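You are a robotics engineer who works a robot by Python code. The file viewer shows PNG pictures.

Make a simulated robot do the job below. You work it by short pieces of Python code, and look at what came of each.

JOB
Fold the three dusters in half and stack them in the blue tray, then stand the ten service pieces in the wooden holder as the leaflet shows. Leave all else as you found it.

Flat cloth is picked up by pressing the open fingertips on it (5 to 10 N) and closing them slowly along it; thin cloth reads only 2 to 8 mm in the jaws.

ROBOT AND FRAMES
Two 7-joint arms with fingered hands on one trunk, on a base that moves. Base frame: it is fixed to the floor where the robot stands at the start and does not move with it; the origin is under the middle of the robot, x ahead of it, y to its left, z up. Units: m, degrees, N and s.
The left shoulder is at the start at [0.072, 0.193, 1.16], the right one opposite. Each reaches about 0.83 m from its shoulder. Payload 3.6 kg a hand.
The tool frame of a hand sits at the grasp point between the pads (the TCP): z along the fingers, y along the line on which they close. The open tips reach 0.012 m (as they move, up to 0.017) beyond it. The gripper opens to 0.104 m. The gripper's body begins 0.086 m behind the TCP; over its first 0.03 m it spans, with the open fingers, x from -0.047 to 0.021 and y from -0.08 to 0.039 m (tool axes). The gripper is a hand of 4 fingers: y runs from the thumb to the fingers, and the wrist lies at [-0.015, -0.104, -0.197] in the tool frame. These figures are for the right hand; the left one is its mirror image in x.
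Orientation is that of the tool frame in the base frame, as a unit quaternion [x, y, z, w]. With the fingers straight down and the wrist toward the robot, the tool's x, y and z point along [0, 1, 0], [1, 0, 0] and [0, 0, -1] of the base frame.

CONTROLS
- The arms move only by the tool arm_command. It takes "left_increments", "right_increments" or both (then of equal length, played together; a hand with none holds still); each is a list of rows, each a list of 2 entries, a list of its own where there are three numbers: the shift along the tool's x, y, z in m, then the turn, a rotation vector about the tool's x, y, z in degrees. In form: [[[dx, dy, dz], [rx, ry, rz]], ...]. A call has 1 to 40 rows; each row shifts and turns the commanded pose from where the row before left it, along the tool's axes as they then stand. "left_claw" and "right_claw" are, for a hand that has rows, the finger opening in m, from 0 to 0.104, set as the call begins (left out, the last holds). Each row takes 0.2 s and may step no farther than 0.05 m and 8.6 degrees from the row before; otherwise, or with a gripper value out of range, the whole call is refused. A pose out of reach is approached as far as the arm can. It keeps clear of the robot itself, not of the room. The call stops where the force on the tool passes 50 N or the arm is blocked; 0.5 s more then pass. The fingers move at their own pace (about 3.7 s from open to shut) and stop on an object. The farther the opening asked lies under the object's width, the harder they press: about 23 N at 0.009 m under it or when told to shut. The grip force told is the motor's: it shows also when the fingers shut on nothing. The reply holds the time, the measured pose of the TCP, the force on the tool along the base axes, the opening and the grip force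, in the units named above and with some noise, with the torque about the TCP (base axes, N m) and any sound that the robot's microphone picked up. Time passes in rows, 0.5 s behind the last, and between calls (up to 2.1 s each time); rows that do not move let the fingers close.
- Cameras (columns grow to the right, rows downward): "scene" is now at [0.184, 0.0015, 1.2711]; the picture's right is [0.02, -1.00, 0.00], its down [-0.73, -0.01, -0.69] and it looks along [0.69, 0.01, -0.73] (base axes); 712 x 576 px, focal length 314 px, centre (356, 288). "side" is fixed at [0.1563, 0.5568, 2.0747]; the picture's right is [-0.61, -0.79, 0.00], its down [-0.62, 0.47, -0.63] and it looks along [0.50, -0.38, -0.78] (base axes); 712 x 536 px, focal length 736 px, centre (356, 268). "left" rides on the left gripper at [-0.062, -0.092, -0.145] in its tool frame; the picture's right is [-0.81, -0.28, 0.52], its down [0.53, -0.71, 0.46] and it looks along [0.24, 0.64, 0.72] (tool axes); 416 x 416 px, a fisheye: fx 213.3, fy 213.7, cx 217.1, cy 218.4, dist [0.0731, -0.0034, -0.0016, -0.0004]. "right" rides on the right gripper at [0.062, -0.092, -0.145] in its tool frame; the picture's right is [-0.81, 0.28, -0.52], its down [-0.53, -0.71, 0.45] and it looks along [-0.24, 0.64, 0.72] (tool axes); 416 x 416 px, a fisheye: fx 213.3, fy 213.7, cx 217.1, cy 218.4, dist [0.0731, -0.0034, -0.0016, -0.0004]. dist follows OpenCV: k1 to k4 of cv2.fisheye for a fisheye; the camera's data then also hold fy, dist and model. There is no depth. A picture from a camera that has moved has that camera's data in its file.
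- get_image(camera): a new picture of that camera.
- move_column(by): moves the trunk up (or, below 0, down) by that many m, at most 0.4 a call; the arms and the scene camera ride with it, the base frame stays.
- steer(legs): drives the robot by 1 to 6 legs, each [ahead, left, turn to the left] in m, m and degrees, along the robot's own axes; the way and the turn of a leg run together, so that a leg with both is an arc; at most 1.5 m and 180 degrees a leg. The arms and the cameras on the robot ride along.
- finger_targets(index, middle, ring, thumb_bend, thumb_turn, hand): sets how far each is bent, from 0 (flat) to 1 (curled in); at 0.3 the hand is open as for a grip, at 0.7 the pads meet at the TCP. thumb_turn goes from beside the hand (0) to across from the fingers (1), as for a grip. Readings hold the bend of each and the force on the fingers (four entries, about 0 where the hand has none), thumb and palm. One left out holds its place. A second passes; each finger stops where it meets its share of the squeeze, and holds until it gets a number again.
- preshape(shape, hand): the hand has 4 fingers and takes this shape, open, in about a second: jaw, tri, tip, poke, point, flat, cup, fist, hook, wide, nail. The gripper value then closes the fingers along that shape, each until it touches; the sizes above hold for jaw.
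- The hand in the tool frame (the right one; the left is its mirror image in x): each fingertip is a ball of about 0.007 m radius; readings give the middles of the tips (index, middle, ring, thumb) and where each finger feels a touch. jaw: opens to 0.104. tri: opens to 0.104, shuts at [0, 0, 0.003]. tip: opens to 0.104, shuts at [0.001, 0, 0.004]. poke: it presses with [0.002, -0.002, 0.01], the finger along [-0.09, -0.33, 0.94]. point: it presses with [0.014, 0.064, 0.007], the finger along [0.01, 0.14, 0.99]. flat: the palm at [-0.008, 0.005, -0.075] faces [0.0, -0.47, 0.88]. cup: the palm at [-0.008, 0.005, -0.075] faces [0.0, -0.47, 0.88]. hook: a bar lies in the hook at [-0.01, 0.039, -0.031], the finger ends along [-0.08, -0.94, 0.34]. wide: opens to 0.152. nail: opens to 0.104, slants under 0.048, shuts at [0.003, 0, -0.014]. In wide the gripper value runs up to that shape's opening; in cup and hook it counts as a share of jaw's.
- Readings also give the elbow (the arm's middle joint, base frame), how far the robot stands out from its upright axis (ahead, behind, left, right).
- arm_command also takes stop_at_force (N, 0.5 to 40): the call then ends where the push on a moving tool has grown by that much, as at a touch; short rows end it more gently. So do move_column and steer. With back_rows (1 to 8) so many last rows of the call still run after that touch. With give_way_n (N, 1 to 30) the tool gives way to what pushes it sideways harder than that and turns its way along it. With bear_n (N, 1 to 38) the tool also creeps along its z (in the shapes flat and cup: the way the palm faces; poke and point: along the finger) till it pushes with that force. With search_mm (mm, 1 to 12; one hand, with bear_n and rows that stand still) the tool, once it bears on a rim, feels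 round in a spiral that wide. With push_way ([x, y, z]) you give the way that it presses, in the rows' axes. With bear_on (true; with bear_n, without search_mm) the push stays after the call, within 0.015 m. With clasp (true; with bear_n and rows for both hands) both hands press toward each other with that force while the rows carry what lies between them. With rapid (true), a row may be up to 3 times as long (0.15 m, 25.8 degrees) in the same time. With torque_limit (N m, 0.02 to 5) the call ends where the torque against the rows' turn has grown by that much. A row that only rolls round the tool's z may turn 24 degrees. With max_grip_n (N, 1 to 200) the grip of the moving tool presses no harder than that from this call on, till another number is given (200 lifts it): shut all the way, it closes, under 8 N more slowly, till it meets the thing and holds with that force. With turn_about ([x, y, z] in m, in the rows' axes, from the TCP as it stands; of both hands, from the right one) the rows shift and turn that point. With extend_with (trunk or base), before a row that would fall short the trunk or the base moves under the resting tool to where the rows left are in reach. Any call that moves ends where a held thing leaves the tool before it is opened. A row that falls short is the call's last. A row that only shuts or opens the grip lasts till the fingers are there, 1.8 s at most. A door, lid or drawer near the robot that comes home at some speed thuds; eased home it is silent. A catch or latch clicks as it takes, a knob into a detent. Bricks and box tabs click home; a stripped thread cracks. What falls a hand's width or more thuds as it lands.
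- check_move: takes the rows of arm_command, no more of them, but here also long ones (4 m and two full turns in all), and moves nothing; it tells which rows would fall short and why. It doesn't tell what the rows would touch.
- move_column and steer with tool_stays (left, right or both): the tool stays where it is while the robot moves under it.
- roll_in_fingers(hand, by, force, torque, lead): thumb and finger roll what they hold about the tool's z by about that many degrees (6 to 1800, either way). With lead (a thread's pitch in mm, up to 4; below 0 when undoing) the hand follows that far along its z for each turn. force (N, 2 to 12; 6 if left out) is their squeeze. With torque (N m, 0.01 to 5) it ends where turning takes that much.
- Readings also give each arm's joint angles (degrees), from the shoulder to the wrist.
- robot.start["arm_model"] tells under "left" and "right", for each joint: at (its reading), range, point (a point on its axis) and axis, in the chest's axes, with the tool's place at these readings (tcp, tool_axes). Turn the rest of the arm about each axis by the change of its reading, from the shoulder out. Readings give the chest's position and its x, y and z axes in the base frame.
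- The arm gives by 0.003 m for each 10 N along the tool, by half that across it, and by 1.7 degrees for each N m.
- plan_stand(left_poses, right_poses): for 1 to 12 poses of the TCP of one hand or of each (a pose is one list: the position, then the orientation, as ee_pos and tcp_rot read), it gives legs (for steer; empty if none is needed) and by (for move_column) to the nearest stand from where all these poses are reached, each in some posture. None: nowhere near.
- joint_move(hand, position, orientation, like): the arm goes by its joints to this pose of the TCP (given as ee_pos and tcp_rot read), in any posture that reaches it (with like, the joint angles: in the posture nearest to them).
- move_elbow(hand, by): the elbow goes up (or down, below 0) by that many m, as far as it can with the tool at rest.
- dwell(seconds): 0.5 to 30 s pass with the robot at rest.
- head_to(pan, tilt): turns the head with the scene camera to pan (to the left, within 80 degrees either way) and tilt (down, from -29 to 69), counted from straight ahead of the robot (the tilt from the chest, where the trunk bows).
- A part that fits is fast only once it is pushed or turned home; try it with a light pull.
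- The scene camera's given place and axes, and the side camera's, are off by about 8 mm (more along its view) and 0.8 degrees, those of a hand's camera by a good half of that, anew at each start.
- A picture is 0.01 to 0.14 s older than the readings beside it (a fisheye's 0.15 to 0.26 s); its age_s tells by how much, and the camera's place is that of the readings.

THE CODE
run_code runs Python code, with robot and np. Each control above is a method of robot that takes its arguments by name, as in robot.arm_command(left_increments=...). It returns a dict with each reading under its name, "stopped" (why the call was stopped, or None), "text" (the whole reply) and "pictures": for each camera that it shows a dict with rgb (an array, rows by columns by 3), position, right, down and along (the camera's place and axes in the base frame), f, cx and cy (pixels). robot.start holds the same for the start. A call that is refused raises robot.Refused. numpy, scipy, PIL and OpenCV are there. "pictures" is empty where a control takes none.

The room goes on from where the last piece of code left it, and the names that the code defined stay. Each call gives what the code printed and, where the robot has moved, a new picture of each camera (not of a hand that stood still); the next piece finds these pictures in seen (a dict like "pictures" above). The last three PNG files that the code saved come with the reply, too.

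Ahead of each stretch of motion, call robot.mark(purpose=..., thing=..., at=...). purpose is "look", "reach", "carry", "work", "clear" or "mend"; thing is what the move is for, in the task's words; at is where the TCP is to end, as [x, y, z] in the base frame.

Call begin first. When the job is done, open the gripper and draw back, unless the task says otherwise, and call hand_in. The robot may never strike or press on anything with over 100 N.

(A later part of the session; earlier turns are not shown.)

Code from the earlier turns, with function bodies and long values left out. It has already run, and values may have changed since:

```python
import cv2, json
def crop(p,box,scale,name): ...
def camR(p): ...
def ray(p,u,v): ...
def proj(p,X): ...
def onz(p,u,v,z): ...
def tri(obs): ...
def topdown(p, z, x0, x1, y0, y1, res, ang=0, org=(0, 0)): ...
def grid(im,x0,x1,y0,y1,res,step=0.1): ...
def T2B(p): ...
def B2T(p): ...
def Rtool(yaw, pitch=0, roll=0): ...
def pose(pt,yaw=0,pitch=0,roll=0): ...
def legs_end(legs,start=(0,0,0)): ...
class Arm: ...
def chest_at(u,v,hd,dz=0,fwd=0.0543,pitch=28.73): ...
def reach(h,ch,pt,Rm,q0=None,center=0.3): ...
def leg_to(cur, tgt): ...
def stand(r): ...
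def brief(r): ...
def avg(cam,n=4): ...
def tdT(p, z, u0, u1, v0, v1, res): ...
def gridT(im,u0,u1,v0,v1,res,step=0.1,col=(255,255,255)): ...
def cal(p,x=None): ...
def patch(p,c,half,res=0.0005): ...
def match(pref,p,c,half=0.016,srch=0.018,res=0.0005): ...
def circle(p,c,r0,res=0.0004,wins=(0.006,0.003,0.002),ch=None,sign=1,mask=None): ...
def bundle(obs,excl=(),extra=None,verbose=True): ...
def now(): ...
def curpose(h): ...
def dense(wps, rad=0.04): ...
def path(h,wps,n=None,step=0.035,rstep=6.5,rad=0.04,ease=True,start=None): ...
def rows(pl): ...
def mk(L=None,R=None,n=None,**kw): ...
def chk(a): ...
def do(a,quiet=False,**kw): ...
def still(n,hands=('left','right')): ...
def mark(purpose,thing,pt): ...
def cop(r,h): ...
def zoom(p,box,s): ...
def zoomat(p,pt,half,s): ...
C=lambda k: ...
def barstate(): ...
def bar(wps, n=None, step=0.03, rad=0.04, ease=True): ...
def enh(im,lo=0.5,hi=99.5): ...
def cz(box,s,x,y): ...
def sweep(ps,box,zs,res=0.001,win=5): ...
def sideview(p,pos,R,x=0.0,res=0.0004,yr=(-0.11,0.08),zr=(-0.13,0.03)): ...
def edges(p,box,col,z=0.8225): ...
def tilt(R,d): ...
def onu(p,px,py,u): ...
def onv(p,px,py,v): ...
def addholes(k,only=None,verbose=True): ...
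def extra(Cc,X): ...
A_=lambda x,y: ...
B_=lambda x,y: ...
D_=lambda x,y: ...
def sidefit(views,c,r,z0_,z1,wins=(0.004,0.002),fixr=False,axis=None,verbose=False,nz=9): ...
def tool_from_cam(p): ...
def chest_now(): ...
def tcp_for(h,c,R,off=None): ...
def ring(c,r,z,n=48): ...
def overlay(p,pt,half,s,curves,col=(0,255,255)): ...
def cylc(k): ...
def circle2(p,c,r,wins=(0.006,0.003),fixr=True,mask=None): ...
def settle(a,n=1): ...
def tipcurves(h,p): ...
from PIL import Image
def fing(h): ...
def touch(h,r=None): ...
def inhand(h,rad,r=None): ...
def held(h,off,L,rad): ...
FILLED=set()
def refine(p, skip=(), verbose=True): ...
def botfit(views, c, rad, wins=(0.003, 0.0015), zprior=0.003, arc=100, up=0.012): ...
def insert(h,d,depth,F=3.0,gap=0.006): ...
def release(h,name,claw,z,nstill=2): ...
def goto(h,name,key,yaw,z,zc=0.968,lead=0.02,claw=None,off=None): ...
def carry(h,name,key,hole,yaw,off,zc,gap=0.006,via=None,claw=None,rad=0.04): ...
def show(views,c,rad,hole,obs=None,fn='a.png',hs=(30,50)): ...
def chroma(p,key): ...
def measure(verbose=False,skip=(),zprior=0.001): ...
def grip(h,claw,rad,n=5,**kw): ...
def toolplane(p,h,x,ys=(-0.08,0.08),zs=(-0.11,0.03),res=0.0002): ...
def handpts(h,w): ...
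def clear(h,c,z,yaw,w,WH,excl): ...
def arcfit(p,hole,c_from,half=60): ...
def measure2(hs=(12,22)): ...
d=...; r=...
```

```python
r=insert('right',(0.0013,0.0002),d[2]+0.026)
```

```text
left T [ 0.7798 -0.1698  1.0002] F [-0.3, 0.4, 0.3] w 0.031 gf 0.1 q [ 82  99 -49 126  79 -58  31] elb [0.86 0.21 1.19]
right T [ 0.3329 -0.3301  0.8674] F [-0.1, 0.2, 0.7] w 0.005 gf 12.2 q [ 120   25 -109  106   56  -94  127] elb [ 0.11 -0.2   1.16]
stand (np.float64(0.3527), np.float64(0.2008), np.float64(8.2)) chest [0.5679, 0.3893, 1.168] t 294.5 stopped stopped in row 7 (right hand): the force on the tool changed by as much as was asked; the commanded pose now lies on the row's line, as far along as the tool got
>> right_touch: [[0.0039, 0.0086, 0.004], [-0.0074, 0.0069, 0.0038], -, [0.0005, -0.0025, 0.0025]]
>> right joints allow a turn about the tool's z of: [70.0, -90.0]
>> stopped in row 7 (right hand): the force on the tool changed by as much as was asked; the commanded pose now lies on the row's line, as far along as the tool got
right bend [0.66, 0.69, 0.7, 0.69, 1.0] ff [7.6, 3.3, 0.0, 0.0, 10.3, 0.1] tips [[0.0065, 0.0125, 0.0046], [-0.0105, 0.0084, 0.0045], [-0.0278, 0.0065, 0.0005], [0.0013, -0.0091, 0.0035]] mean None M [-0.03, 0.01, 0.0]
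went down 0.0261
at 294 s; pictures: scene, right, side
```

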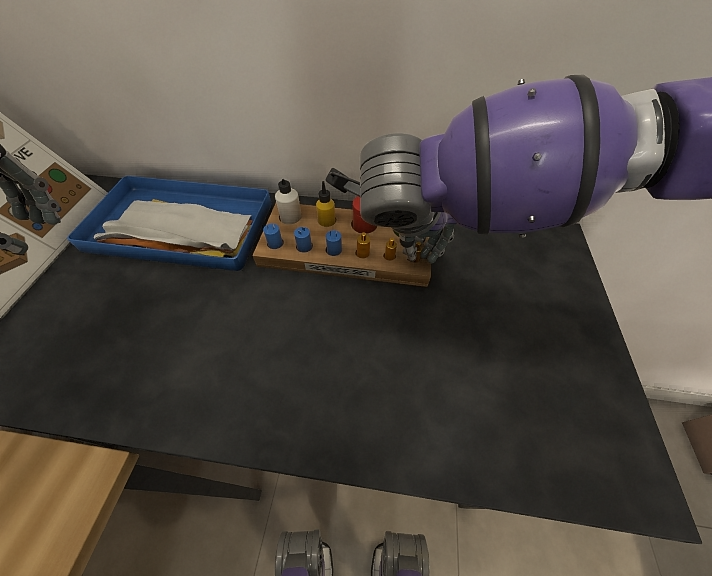

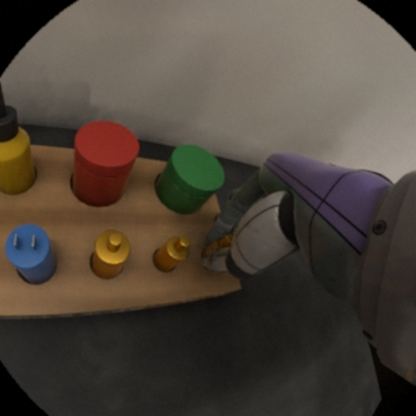

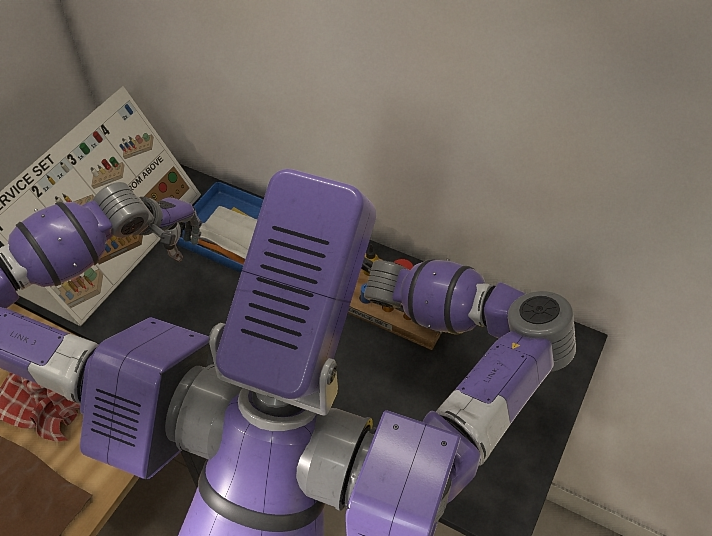

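```python
FILLED.add('hS')
r=release('right','small brass weight',0.019,0.912,2); print(r['stopped'],curpose('right')[0],r['right_grip_width'])
if r['stopped'] is None:
    p0,R_=curpose('right'); e=[0.13,-0.25,1.0]
    a=mk(R=[([p0[0]-0.012,p0[1]+0.006,0.945],R_),(e,Rtool(-5))],step=0.04,rad=0.03); settle(a,2)
    c=chk(a); assert 'every row is in reach' in c['text'],c['text']
    mark('clear','small brass weight',e); r=do(a,right_claw=0.05)
ps=cal(avg('scene',8)); pside=cal(avg('side',6)); pl=cal(avg('left',6)); pr=cal(avg('right',6))
Image.fromarray(cv2.resize(ps['rgb'][150:310,0:460],None,fx=3.4,fy=3.4,interpolation=cv2.INTER_CUBIC)).save('a.png')
Image.fromarray(cv2.resize(pside['rgb'][70:370,0:480],None,fx=3.2,fy=3.2,interpolation=cv2.INTER_CUBIC)).save('b.png')
Image.fromarray(np.hstack([cv2.resize(p['rgb'],None,fx=2,fy=2,interpolation=cv2.INTER_CUBIC) for p in(pl,pr)])).save('c.png')
```

```text
None [ 0.3333 -0.33    0.912 ] 0.0181
check: every row is in reach
right fingertips at the last pose, as now bent (base frame): [[0.527, -0.081, 0.996], [0.511, -0.087, 0.996], [0.495, -0.092, 1.0], [0.51, -0.05, 0.997]]
left T [ 0.7798 -0.1699  1.0003] F [-0.4, 0.4, 0.0] w 0.031 gf 0.1 q [ 82  99 -49 126  79 -58  31] elb [0.86 0.21 1.19]
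right T [ 0.13   -0.2497  0.9999] F [-0.1, 0.2, -0.1] w 0.0498 gf 0.0 q [ 140   84 -102  141   63  -81   72] elb [-0.12  0.    1.17]
stand (np.float64(0.3527), np.float64(0.2008), np.float64(8.2)) chest [0.5679, 0.3892, 1.168] t 299.3 stopped None
>> left_mean force: [-0.38, 0.38, -0.01]
>> right_mean force: [-0.24, 0.44, 0.08]
>> right joints allow a turn about the tool's z of: [100.0, -230.0]
at 299 s; pictures: scene, right, side, a.png, b.png, c.png
```

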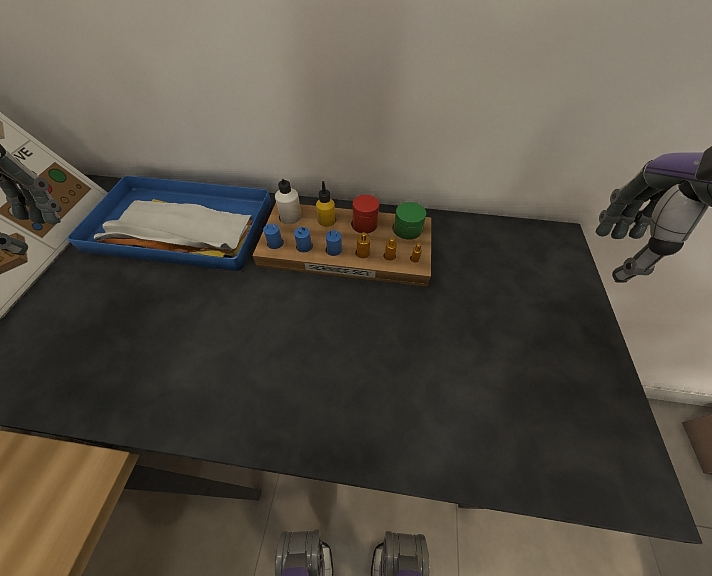

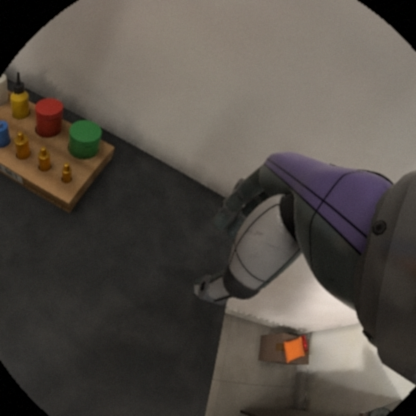

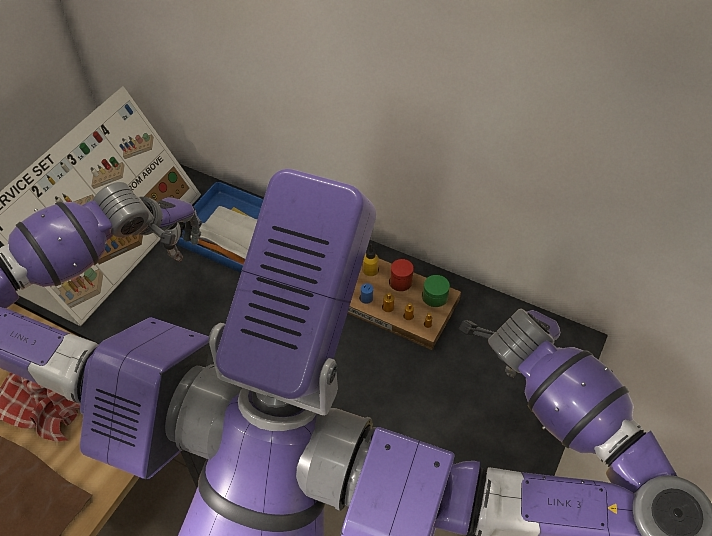

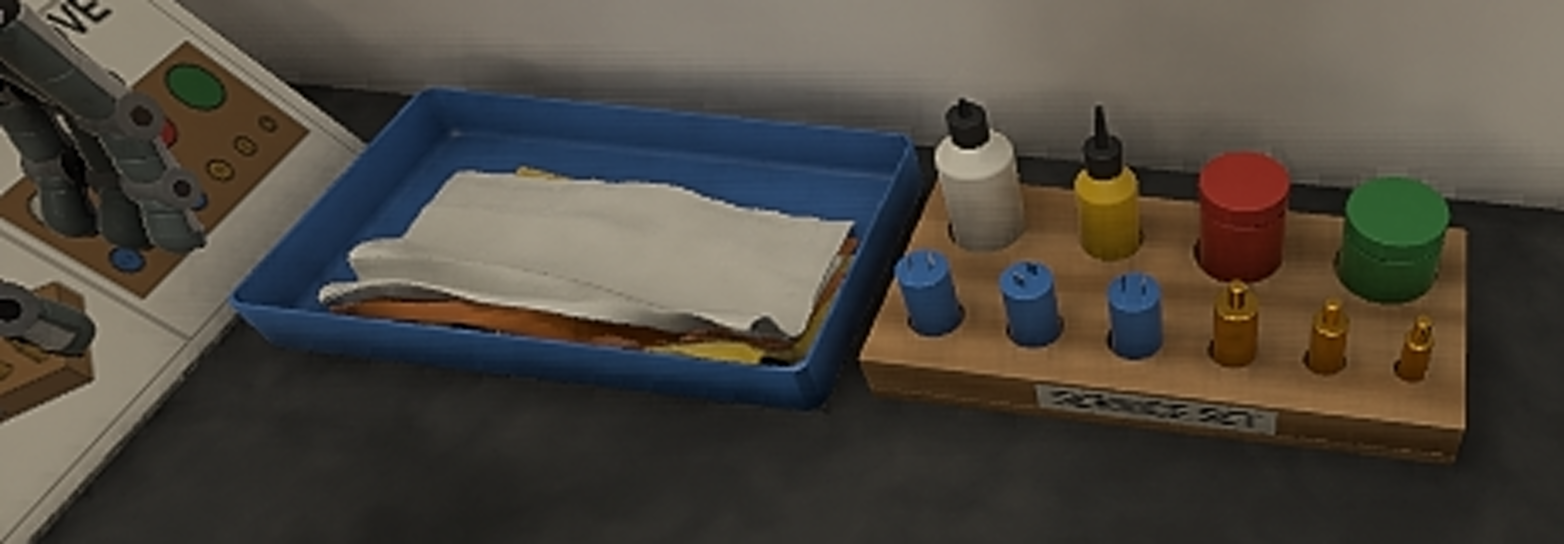

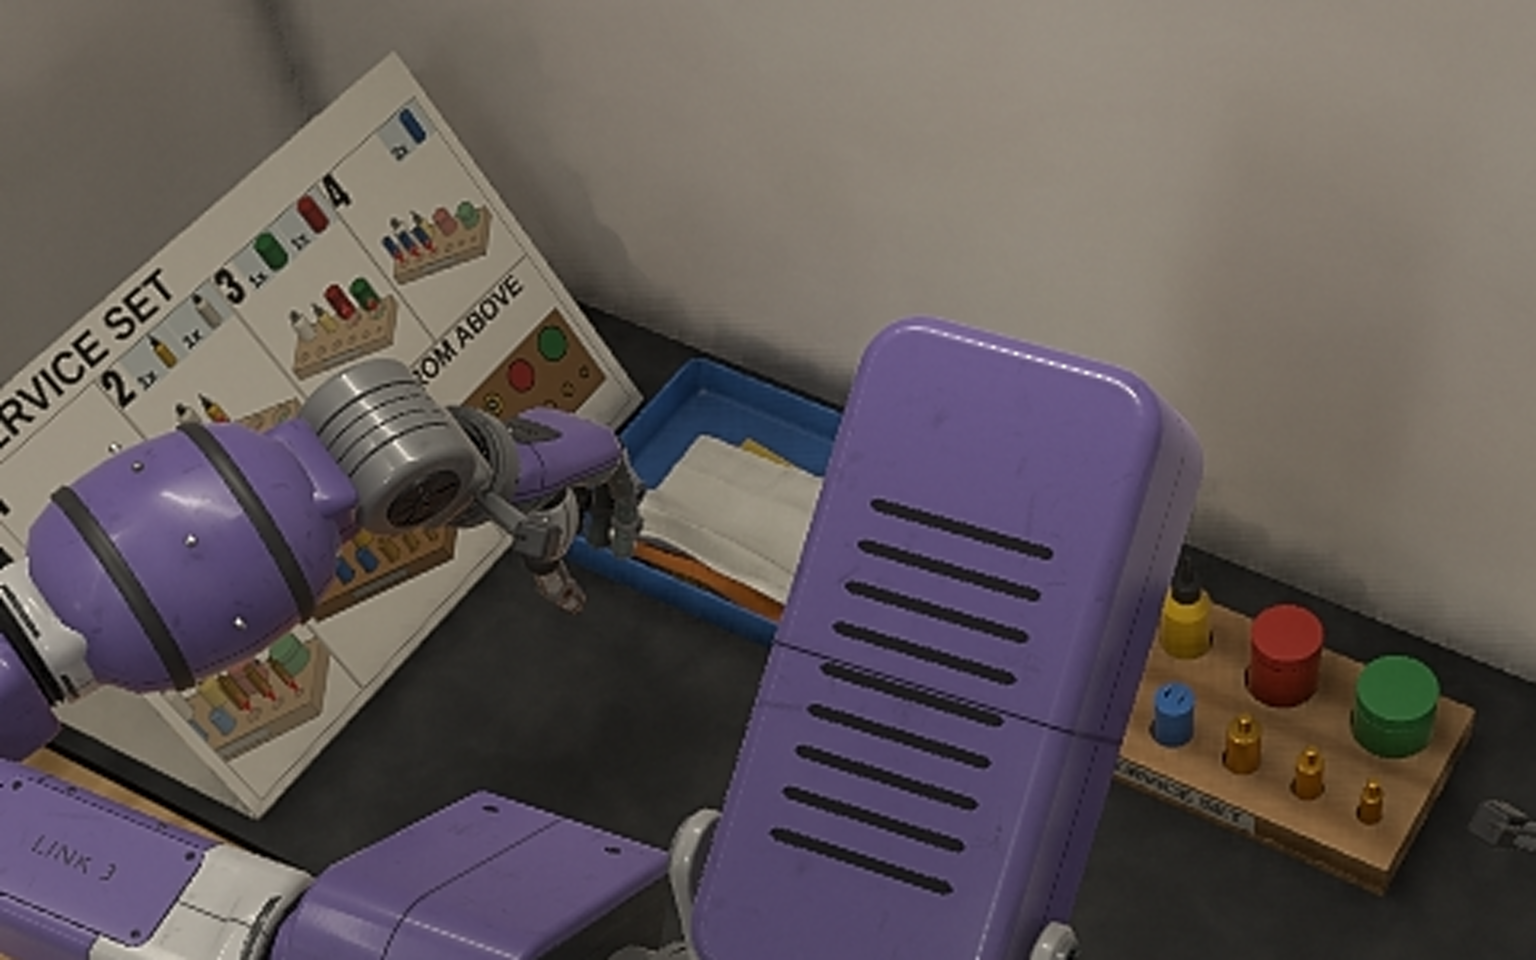

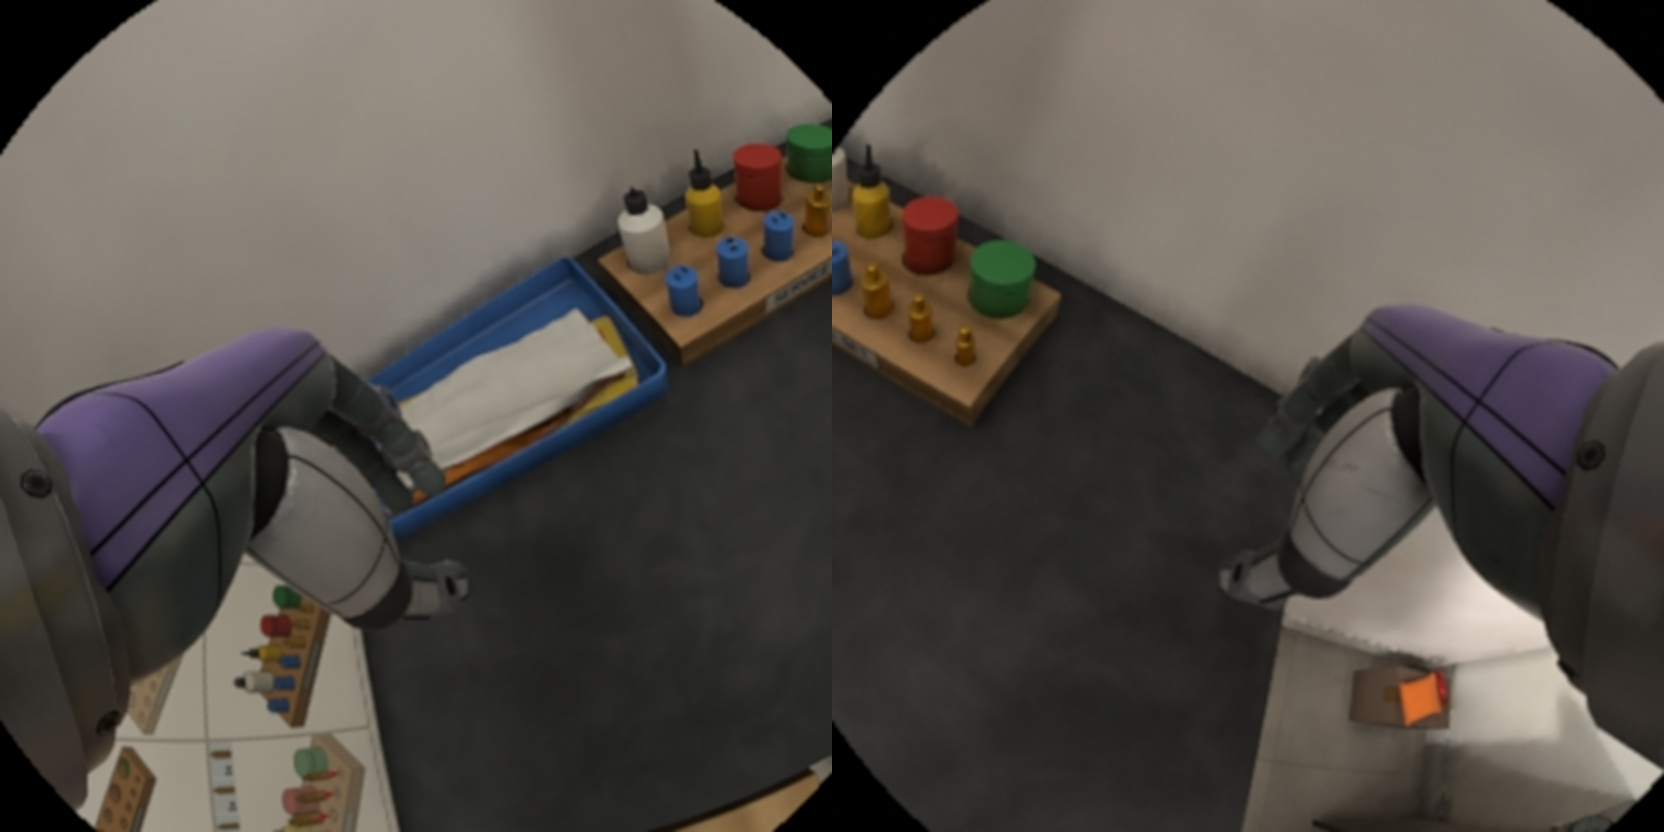

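Request:
hand_in()

```text
Handed in.
```

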